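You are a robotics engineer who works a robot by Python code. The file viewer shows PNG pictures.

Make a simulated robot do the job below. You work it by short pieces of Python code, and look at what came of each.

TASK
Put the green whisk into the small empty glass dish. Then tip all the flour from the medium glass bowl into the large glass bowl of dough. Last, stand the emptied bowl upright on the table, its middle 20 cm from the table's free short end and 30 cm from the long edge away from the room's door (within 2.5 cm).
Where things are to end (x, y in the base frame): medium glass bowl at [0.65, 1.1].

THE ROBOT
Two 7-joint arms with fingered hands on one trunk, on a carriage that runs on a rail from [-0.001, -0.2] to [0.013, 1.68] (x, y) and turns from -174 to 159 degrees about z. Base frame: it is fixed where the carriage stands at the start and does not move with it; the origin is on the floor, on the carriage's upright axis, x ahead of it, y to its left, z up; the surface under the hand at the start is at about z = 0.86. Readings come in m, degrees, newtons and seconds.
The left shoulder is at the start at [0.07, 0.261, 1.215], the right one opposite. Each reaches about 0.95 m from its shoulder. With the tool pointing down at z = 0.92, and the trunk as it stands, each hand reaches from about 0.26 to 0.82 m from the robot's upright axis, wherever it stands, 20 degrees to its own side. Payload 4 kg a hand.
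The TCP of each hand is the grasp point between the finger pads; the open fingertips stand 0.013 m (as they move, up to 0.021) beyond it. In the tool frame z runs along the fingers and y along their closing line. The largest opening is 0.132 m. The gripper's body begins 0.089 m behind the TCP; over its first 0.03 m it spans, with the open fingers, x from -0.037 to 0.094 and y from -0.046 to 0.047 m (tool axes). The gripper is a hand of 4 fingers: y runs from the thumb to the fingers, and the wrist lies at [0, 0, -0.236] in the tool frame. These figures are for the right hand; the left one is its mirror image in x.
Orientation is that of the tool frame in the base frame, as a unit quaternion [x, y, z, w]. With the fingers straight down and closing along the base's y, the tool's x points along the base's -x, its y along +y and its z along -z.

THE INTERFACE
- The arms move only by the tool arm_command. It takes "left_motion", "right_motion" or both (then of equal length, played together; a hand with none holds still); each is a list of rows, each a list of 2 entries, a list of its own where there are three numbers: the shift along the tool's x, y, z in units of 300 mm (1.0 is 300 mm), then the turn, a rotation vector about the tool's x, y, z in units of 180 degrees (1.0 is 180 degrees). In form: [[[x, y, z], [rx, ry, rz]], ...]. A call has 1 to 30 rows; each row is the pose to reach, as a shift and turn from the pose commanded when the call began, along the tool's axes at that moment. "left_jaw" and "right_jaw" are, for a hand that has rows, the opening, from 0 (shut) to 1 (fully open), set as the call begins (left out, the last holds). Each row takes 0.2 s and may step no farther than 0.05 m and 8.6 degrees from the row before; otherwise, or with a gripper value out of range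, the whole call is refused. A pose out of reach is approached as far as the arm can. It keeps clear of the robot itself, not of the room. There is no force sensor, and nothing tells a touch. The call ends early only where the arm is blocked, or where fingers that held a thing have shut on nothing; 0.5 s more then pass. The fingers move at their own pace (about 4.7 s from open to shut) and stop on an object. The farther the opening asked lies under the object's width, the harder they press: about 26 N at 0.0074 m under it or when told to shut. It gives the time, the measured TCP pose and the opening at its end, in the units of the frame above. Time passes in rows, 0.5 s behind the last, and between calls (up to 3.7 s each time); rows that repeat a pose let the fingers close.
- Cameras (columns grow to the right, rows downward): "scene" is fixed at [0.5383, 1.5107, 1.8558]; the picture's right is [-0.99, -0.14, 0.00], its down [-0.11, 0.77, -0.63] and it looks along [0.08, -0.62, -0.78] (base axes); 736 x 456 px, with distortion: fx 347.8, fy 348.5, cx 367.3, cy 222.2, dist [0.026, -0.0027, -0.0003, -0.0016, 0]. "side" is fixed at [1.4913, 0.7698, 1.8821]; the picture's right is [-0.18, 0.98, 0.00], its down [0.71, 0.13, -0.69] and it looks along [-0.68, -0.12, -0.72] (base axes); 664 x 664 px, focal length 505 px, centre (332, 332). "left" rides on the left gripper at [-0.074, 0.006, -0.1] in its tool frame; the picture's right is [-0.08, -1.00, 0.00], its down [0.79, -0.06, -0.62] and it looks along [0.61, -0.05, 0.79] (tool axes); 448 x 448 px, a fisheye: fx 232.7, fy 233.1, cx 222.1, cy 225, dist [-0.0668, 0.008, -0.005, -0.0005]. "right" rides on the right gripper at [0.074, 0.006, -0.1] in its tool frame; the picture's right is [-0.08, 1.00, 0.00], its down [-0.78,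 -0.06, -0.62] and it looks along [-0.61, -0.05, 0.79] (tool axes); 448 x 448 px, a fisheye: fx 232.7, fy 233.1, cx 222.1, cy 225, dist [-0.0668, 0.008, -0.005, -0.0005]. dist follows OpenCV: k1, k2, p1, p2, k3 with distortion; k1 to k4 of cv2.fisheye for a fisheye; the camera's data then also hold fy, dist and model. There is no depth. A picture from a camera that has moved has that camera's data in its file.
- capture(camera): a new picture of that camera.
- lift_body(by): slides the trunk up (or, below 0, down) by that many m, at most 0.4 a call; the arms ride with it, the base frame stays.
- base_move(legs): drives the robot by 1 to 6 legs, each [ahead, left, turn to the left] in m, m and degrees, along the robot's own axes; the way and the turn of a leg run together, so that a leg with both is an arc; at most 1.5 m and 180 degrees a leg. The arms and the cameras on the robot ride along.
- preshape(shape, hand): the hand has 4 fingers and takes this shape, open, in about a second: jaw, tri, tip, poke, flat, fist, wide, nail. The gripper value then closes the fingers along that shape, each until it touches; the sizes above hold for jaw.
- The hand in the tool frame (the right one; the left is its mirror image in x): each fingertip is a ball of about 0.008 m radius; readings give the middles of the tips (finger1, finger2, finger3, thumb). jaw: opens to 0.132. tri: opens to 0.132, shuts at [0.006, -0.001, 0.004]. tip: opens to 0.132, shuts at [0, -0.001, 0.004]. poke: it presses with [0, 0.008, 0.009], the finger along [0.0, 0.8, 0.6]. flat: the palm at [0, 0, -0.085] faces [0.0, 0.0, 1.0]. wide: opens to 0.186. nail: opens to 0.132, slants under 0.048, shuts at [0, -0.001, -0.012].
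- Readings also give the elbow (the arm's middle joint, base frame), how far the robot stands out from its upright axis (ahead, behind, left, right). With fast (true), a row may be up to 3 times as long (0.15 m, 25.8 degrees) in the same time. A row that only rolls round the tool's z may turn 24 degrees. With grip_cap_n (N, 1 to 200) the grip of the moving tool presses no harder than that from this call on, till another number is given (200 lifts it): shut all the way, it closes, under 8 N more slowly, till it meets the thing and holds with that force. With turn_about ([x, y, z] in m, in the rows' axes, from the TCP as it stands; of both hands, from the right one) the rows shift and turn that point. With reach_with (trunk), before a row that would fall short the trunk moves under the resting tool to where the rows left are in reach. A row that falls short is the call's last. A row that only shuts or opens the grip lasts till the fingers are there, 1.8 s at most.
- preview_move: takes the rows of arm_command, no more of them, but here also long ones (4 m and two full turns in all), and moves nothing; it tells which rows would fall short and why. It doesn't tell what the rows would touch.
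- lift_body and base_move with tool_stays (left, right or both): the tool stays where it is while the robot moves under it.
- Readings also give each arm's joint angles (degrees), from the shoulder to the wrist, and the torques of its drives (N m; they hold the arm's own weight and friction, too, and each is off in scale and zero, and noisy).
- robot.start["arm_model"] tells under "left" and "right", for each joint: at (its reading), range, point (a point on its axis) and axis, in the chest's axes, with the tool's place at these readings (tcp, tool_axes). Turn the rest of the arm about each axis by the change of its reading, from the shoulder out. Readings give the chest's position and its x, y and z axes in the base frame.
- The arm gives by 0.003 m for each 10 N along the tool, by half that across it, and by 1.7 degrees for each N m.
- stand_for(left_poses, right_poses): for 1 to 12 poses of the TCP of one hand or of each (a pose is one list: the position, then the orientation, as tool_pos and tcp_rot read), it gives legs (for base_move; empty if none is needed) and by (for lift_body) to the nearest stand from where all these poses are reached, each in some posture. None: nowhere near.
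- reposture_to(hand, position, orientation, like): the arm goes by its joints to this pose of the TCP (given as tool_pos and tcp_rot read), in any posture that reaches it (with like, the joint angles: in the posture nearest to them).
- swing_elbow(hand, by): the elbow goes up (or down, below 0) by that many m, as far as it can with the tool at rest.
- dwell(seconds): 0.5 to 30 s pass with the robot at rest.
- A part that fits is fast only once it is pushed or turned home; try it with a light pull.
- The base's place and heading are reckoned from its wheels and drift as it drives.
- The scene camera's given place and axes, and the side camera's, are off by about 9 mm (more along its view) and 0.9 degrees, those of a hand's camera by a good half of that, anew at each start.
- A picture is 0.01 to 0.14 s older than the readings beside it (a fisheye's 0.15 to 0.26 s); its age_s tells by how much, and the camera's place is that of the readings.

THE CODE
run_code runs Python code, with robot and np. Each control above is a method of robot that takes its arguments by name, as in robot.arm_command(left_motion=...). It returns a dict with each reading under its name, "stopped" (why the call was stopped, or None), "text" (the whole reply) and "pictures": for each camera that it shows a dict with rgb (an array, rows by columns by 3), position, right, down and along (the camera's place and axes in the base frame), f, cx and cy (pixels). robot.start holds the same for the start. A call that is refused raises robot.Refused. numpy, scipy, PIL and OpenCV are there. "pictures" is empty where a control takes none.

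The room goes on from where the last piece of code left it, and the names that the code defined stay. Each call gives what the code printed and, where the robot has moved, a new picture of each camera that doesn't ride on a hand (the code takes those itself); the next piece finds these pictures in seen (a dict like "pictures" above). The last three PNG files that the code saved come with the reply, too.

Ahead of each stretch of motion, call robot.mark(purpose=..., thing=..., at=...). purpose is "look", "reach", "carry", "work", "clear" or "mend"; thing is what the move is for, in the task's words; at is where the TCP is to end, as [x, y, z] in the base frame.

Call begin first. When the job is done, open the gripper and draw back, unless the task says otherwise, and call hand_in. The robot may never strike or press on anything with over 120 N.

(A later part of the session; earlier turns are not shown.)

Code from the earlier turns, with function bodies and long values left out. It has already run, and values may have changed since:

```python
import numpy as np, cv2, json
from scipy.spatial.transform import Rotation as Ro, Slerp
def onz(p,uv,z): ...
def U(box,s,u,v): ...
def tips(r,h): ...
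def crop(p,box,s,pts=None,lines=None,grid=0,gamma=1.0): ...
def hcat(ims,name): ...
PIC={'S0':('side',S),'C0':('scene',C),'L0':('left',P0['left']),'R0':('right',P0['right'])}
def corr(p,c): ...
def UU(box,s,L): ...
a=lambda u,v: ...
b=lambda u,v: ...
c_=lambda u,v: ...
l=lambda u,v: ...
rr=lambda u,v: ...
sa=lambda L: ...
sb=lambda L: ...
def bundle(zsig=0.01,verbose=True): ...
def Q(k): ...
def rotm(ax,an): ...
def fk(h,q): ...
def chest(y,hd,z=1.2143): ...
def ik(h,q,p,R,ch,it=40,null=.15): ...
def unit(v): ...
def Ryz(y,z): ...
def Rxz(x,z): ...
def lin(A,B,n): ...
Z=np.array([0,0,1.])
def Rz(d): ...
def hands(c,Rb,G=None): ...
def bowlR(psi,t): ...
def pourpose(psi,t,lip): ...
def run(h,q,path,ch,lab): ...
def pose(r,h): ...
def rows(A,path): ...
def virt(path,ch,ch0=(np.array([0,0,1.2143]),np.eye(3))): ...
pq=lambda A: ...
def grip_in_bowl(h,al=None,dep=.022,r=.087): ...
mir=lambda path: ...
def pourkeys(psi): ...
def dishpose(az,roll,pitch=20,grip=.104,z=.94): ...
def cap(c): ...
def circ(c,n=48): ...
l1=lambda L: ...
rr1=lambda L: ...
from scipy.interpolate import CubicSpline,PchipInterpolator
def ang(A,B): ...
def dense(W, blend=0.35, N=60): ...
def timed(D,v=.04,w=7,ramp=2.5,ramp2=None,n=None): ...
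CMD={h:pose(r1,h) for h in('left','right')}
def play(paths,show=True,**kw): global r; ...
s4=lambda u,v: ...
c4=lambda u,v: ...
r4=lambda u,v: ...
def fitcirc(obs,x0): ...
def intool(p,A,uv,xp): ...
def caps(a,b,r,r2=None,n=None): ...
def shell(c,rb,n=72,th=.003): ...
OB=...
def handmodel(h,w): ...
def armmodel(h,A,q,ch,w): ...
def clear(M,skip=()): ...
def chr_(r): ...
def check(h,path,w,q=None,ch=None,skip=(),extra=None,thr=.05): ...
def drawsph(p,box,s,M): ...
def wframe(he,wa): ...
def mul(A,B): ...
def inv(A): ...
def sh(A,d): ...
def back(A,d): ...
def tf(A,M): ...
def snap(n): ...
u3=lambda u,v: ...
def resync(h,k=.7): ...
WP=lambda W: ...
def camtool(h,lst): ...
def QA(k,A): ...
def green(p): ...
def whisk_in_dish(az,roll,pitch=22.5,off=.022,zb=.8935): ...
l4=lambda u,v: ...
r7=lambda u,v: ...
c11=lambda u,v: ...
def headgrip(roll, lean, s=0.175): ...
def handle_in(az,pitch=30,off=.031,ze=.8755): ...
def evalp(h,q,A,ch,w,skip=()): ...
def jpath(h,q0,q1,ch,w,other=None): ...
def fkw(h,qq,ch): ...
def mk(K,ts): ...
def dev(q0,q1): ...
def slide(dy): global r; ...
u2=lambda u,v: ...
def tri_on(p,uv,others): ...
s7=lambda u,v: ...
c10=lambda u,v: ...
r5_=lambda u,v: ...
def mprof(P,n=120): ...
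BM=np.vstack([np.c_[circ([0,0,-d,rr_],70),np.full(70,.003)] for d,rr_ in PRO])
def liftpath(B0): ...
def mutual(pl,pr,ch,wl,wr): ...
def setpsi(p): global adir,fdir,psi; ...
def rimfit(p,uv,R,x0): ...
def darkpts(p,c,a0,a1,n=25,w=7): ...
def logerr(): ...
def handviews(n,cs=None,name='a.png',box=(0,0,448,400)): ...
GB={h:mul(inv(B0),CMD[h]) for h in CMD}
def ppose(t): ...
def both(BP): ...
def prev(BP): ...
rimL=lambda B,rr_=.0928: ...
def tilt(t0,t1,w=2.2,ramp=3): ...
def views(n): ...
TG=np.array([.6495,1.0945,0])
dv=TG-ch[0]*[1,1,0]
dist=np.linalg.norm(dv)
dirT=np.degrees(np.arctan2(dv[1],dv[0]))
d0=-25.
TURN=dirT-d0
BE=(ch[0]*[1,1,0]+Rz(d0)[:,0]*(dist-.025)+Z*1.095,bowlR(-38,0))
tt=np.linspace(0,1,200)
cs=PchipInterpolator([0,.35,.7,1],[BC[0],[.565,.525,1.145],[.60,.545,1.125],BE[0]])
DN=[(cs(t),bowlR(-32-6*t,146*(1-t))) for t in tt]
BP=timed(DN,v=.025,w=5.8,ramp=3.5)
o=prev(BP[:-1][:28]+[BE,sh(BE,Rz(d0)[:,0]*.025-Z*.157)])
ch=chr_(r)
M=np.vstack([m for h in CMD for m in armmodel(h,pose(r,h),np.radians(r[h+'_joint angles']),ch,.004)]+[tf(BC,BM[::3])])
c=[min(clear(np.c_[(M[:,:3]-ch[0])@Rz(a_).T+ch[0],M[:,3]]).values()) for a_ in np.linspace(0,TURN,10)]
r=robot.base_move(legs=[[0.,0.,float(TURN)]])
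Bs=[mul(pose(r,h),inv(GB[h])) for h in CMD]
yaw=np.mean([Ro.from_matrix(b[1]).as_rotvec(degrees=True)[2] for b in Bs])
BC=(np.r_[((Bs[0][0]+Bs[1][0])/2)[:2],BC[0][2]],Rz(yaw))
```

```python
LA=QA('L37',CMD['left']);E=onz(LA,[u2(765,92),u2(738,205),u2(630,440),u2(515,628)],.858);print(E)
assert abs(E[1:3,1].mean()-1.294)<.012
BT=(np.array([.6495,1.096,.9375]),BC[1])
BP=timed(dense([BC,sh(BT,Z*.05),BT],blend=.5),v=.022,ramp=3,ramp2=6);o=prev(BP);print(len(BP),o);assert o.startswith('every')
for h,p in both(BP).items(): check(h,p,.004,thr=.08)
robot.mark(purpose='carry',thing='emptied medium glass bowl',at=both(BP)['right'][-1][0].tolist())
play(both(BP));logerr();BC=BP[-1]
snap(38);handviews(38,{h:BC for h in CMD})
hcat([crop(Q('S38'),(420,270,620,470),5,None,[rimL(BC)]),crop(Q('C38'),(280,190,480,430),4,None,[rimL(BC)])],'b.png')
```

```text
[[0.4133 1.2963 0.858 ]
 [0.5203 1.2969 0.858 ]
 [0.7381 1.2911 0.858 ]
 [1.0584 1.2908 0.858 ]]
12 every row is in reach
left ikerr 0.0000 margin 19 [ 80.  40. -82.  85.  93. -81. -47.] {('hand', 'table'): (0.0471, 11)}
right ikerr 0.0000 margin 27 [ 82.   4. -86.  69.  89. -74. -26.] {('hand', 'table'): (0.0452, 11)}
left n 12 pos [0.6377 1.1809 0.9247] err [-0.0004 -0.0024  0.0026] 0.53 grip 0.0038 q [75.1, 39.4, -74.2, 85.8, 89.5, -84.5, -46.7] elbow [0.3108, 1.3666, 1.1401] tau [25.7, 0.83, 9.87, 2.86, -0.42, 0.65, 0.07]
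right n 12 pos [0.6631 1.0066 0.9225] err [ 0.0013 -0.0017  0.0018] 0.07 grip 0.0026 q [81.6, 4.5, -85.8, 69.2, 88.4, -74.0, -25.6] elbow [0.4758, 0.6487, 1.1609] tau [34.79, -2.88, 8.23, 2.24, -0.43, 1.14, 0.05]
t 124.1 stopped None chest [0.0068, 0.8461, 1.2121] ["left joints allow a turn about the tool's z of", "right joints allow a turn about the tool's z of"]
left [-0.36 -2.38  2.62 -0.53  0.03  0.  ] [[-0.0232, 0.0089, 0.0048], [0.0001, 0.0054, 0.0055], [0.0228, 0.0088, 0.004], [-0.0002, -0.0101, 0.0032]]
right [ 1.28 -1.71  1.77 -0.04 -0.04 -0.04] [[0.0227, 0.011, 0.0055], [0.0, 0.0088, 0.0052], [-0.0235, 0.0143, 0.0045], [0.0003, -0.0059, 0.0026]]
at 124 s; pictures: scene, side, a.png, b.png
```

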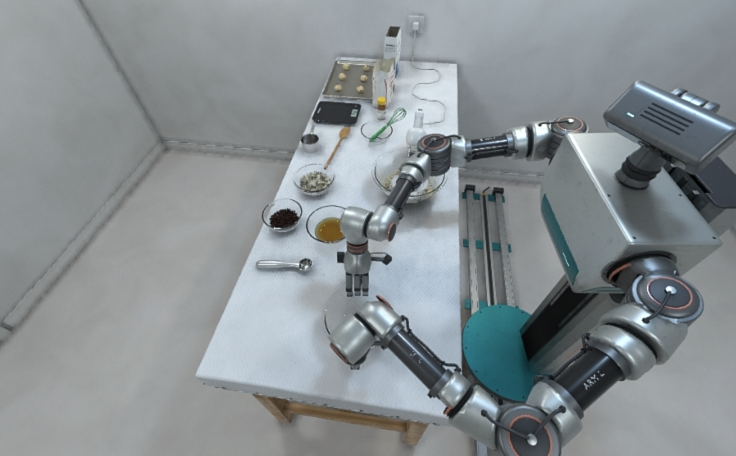

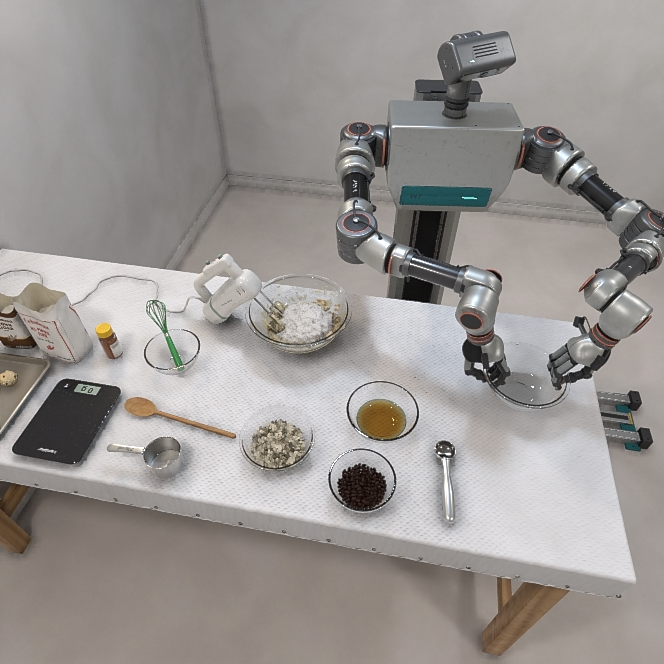

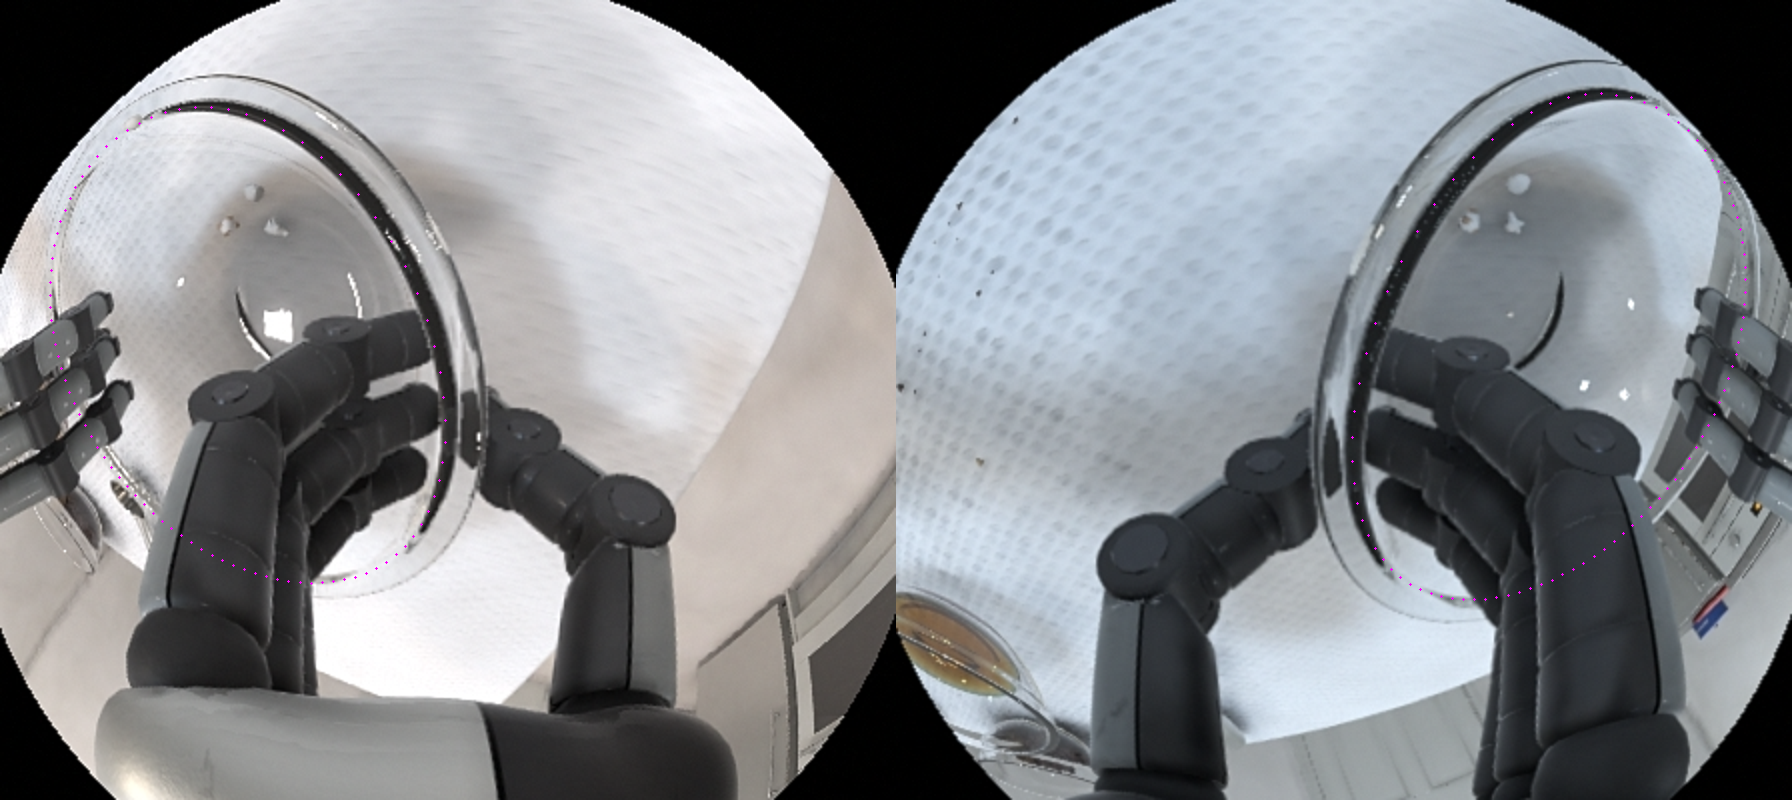

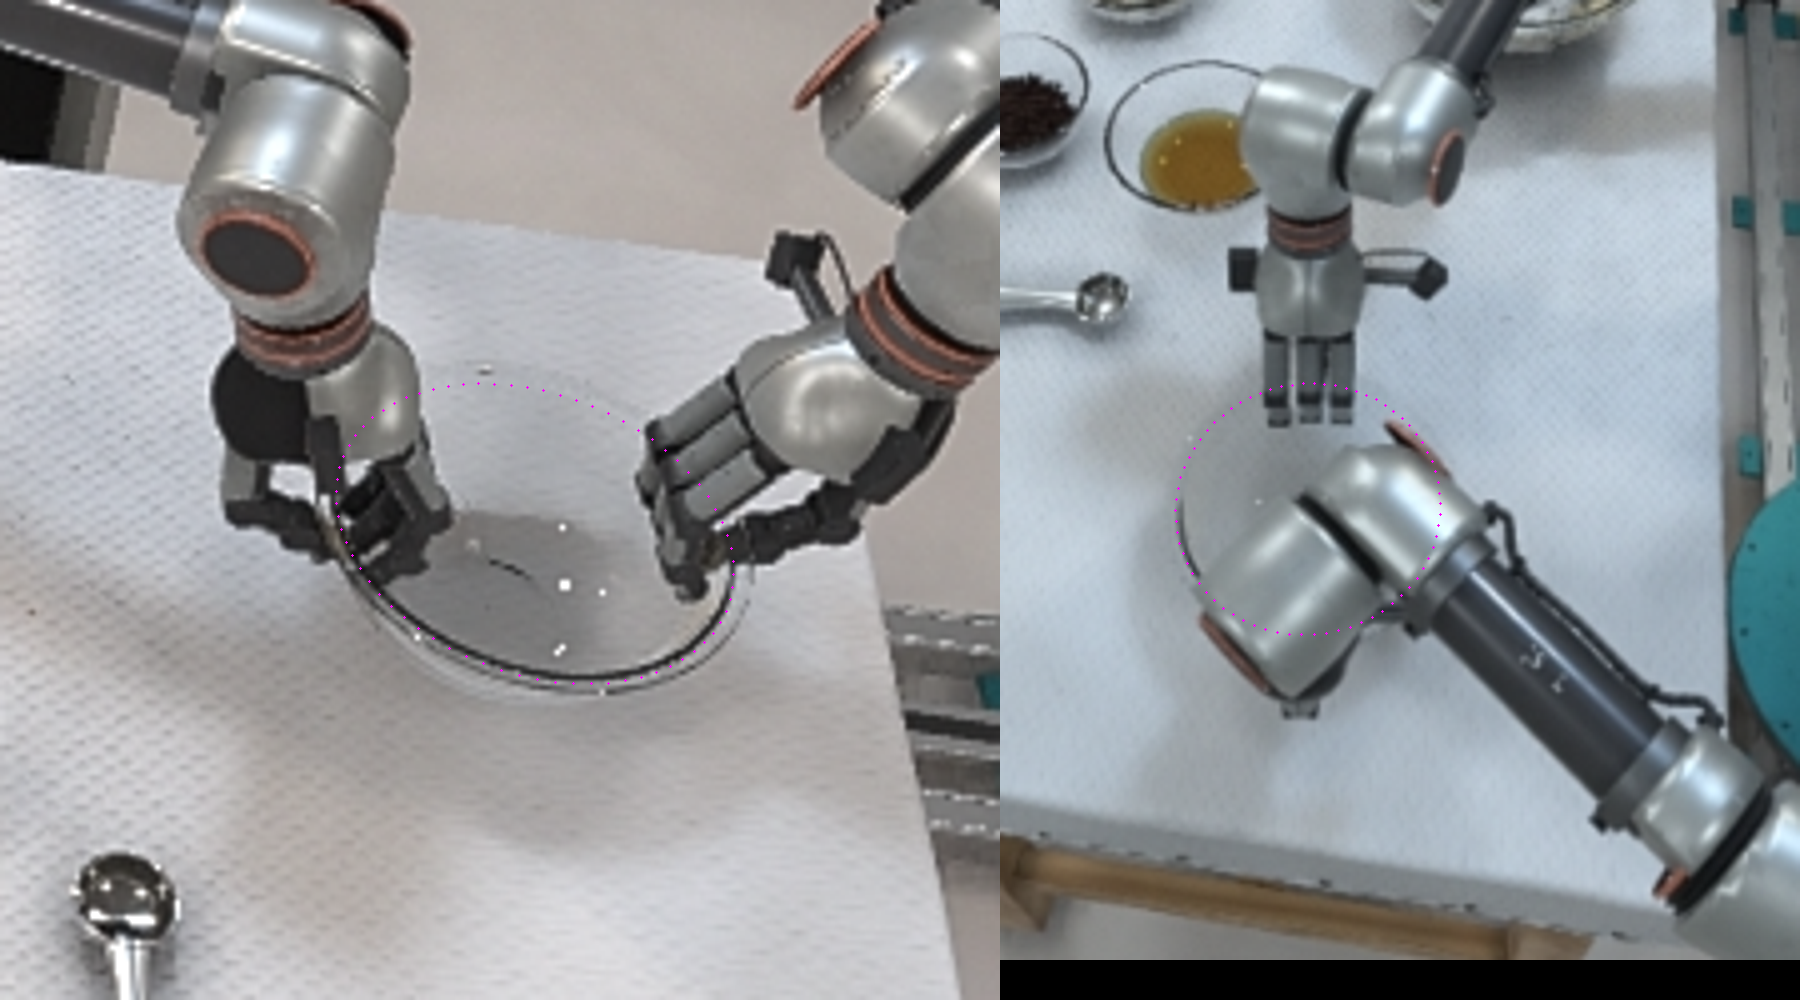

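```python
END={h:sh(back(CMD[h],.08),Z*.08) for h in CMD}
PW={h:timed(dense([CMD[h],back(CMD[h],.06),END[h]]),n=8) for h in CMD}
for h in PW:
    print(h,[np.round(p[0],3).tolist() for p in PW[h]])
pv=robot.preview_move(**{h+'_motion':rows(CMD[h],p) for h,p in PW.items()})
print(pv['text'])
robot.mark(purpose='clear',thing='emptied medium glass bowl',at=[float(x) for x in END['right'][0]])
play({h:[CMD[h]] for h in CMD},left_jaw=0.3,right_jaw=0.3)
print(r['left_fingertips'],r['right_fingertips'])
snap(39); handviews(39)
```

```text
left [[0.638, 1.185, 0.93], [0.637, 1.19, 0.948], [0.636, 1.197, 0.975], [0.636, 1.2, 1.002], [0.636, 1.201, 1.03], [0.636, 1.203, 1.057], [0.636, 1.204, 1.074], [0.636, 1.204, 1.079]]
right [[0.662, 1.006, 0.928], [0.663, 1.0, 0.946], [0.664, 0.993, 0.972], [0.664, 0.989, 1.0], [0.664, 0.987, 1.027], [0.664, 0.985, 1.055], [0.665, 0.984, 1.071], [0.665, 0.984, 1.077]]
every row is in reach
left fingertips at the last pose, as now bent (base frame): [[0.614, 1.19, 1.078], [0.637, 1.196, 1.078], [0.66, 1.196, 1.079], [0.635, 1.212, 1.075]]
right fingertips at the last pose, as now bent (base frame): [[0.64, 0.992, 1.077], [0.663, 0.992, 1.076], [0.686, 1.0, 1.078], [0.665, 0.978, 1.074]]
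left n 1 pos [0.6361 1.181  0.9232] err [-0.002  -0.0023  0.0011] 0.41 grip 0.0392 q [75.1, 39.2, -74.3, 85.6, 89.3, -84.4, -46.7] elbow [0.3057, 1.3644, 1.1443] tau [23.53, 2.45, 8.66, 1.49, -0.65, 0.34, -0.01]
right n 1 pos [0.6605 1.0057 0.9231] err [-0.0013 -0.0026  0.0024] 0.07 grip 0.0388 q [81.6, 4.5, -85.9, 69.2, 88.4, -74.0, -25.6] elbow [0.477, 0.647, 1.1605] tau [31.97, -0.51, 6.51, 1.18, -0.57, 0.31, 0.12]
t 126.6 stopped None chest [0.0054, 0.8448, 1.2132] ["left joints allow a turn about the tool's z of", "right joints allow a turn about the tool's z of"]
[[-0.0225, 0.0275, 0.005], [-0.0002, 0.0273, 0.0057], [0.0226, 0.0277, 0.0051], [0.0001, -0.0286, 0.0028]] [[0.0226, 0.0283, 0.0057], [-0.0004, 0.0279, 0.0047], [-0.0231, 0.0279, 0.0048], [-0.0004, -0.0285, 0.0038]]
at 127 s; pictures: scene, side, a.png
```

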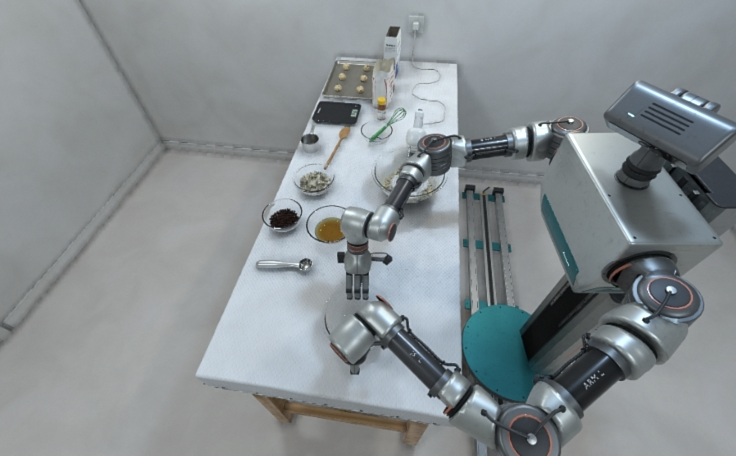

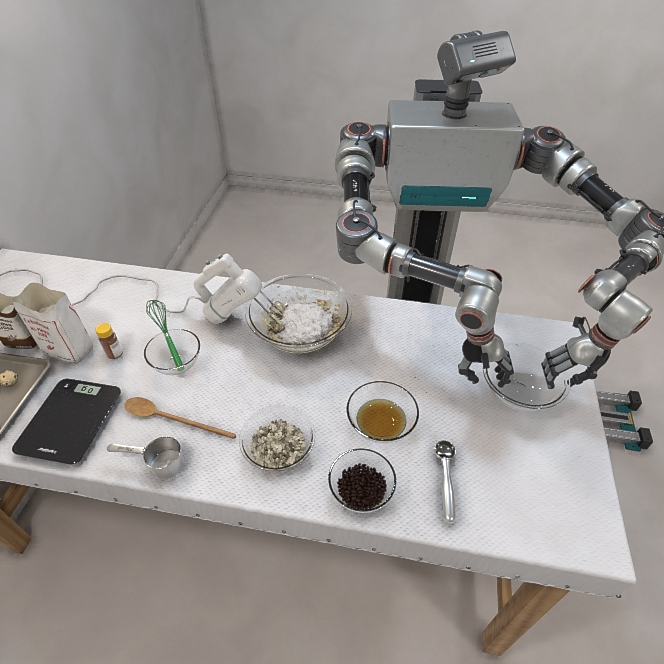

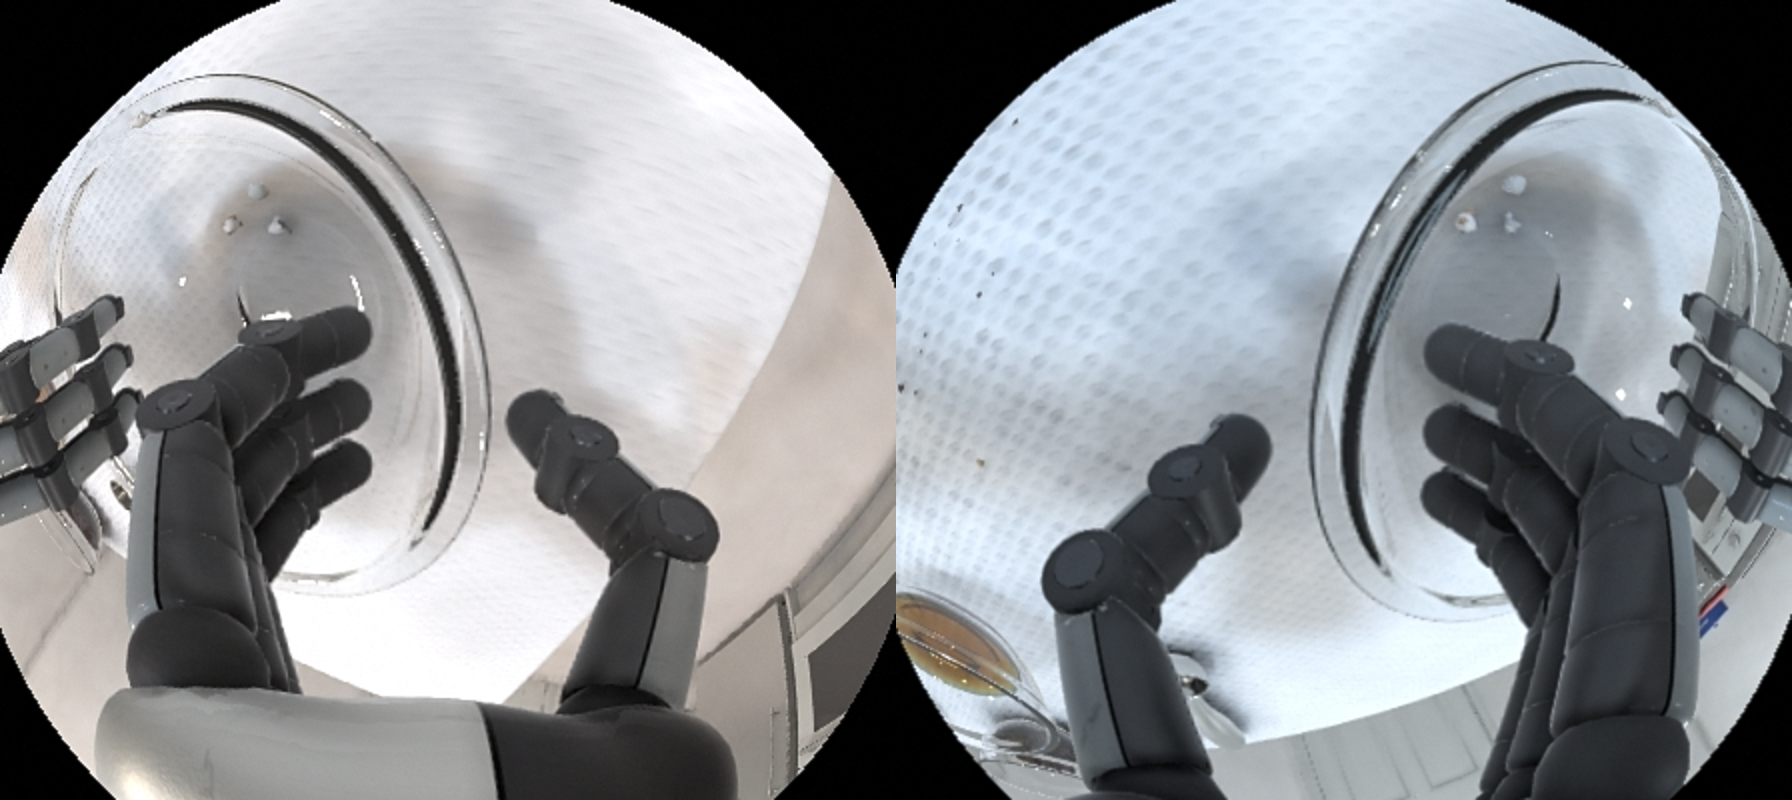

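```python
play(PW,left_jaw=0.6,right_jaw=0.6)
snap(40); handviews(40)
```

```text
left n 8 pos [0.6346 1.2038 1.0802] err [-0.001  -0.0002  0.0009] 0.41 grip 0.0783 q [87.8, 39.8, -68.7, 83.2, 97.5, -98.9, -45.6] elbow [0.3124, 1.3683, 1.2128] tau [24.01, 0.16, 8.15, 0.74, -0.61, 0.29, 0.01]
right n 8 pos [0.6649 0.9834 1.0793] err [ 0.0003 -0.0005  0.0024] 0.07 grip 0.0781 q [93.7, 7.0, -78.7, 71.0, 96.9, -85.9, -24.1] elbow [0.4831, 0.6336, 1.2448] tau [32.15, 0.72, 7.04, 0.39, -0.47, 0.32, 0.12]
t 128.7 stopped None chest [0.0056, 0.8447, 1.2133] ["left joints allow a turn about the tool's z of", "right joints allow a turn about the tool's z of"]
at 129 s; pictures: scene, side, a.png
```

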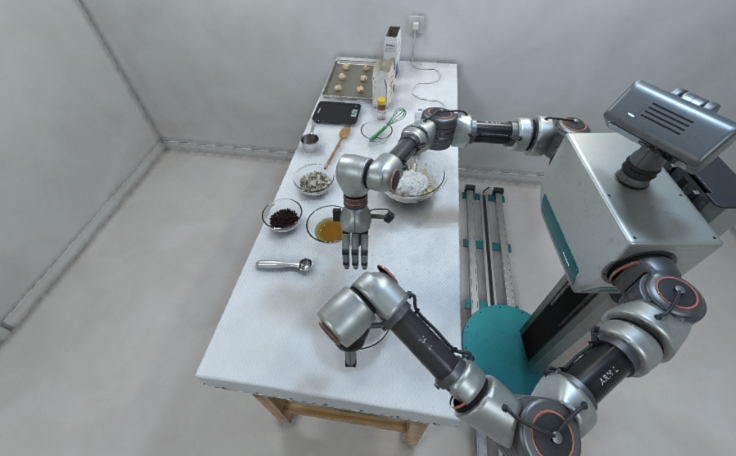

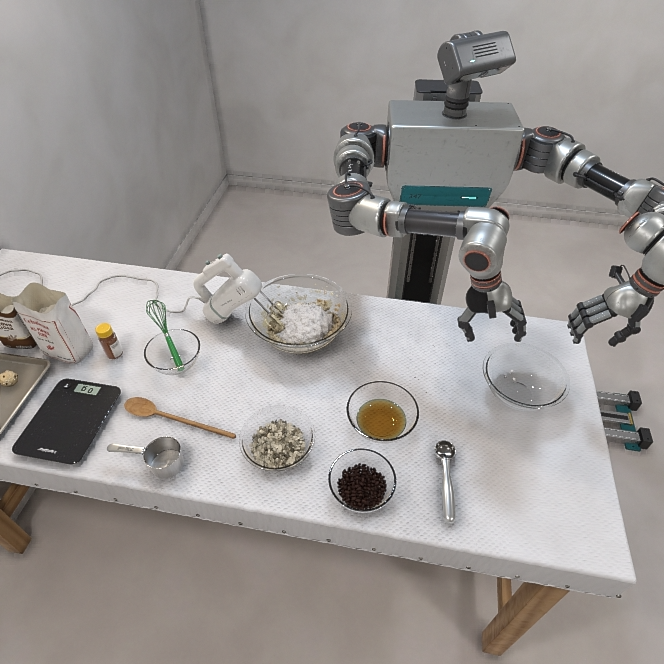

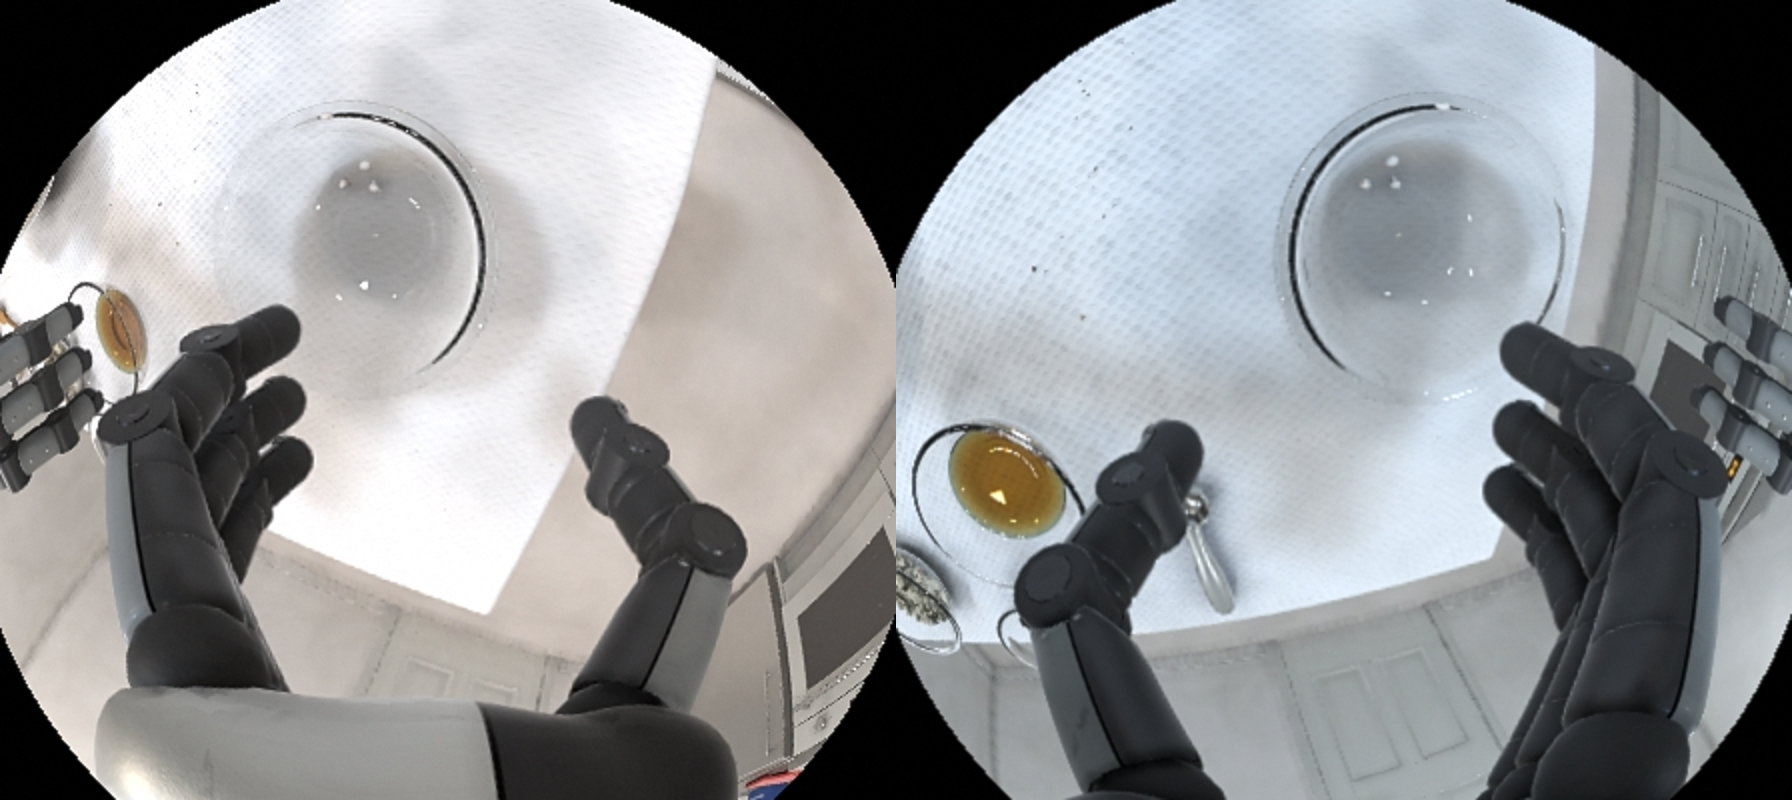

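```python
print({k:PIC[k][0] for k in PIC if k.endswith('40')})
c=[.649,1.094,.9385,.0929]
pl,pr=Q('L40'),Q('R40')
ul=darkpts(pl,c,30,170,25,6);ur=darkpts(pr,c,190,330,25,6)
print(len(ul),len(ur))
print(fitcirc([(pl,ul),(pr,ur)],c))
side=[k for k in ('S40','C40') if PIC[k][0]=='side'][0]
ps=Q(side)
# distance to the table edges, in the side picture
print('corners',onz(ps,[[636,581],[580,324]],.859))
hcat([crop(ps,(460,300,650,450),5,pts=[[.65,1.1,.859]],lines=[circ(c,72)]),crop(pl,(60,20,380,260),3,lines=[circ(c,72)])],'a.png')
p0=robot.start['pictures']['side']
A=crop(p0,(0,230,480,560),2);B=crop(ps,(0,230,480,560),2)
hcat([A,B],'b.png')
hcat([crop(ps,(120,240,380,400),6)],'c.png')
```

```text
{'S40': 'side', 'C40': 'scene', 'L40': 'left', 'R40': 'right'}
12 18
(array([0.6496, 1.0941, 0.9353, 0.0941]), np.float64(0.00046994899603376613))
corners [[1.065  1.2899 0.859 ]
 [0.3578 1.2902 0.859 ]]
at 129 s; pictures: a.png, b.png, c.png
```

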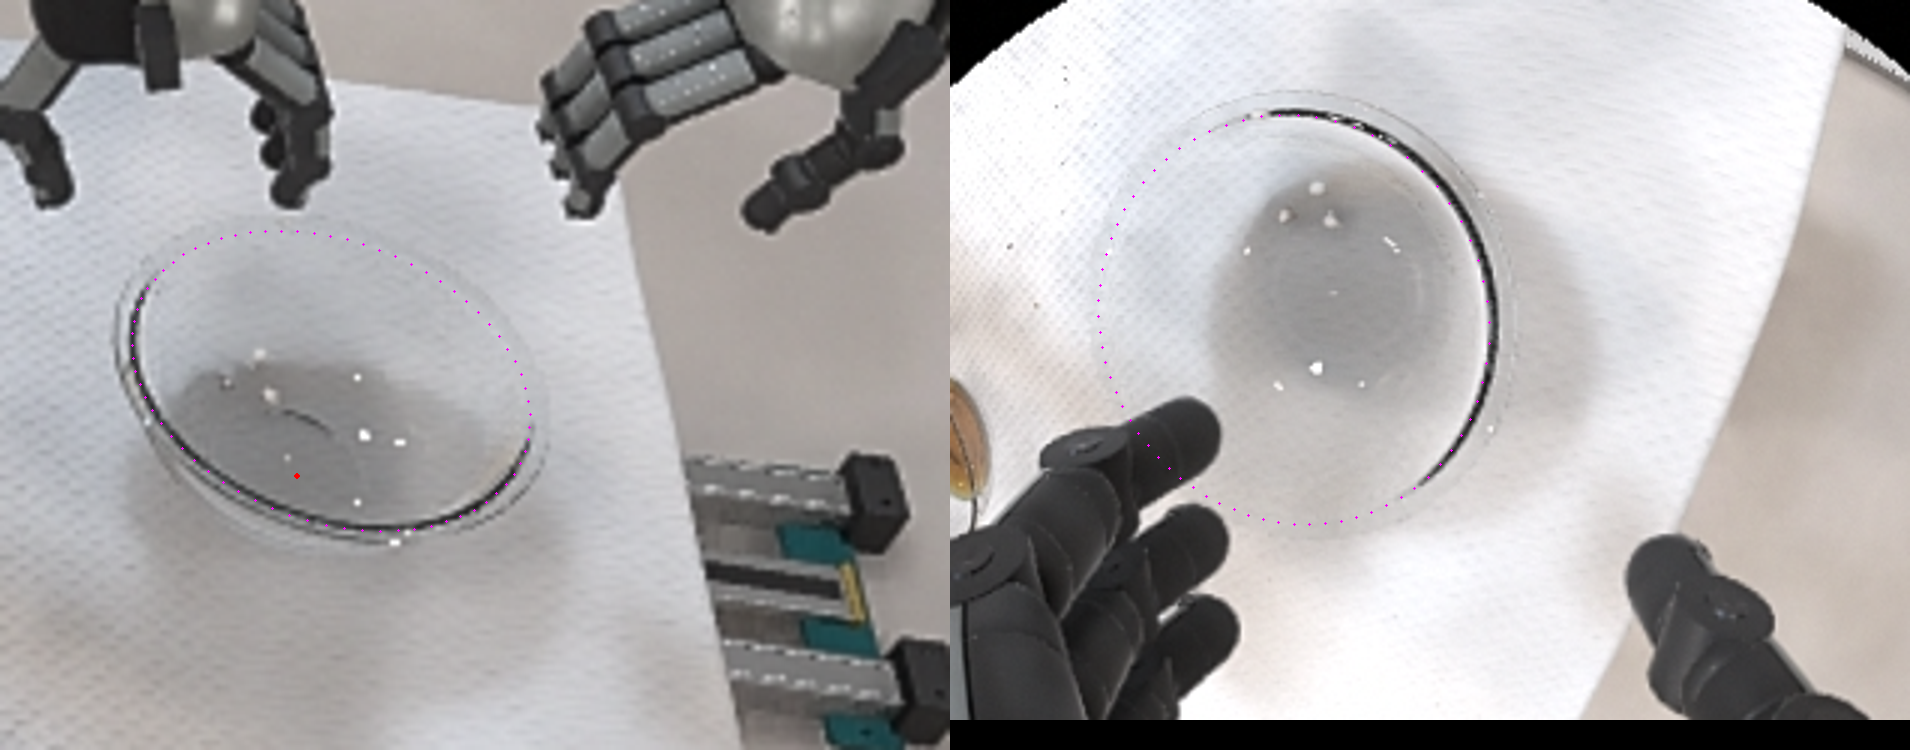

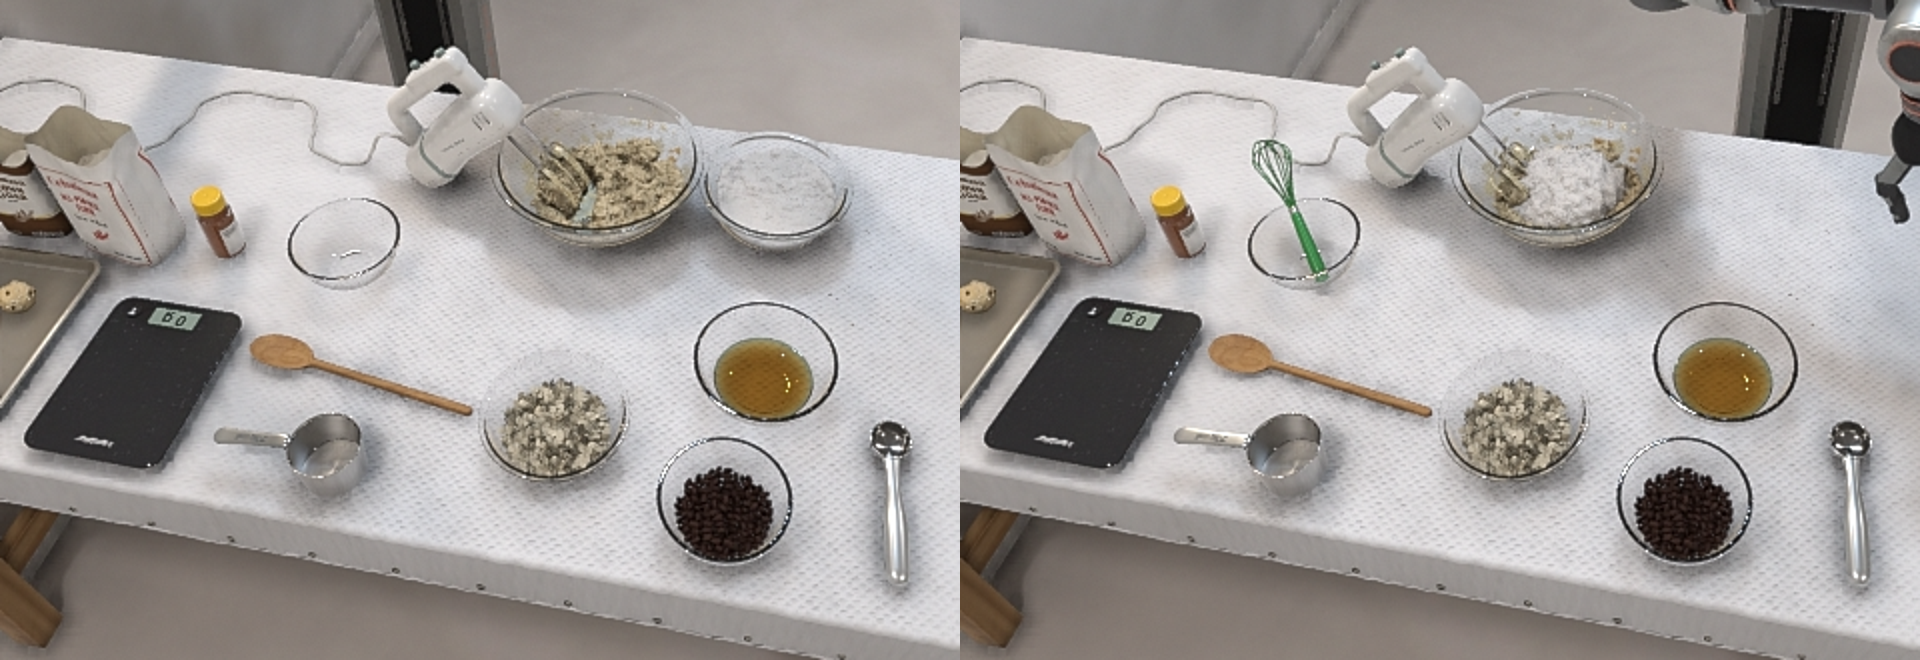

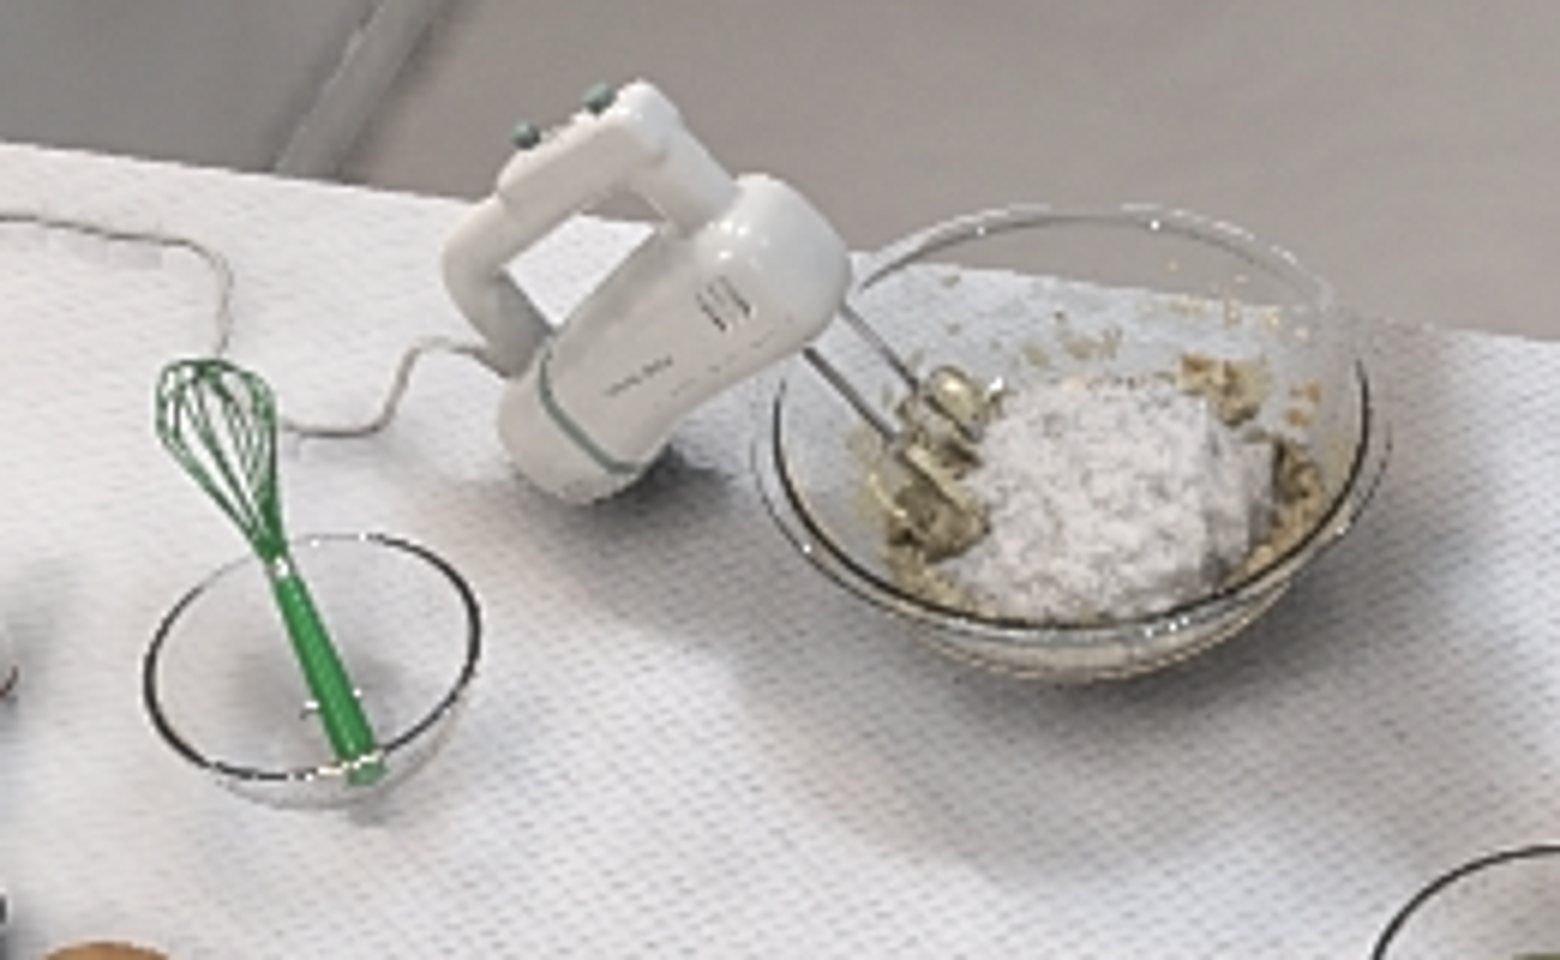

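Request:
hand_in()

```text
Handed in.
```

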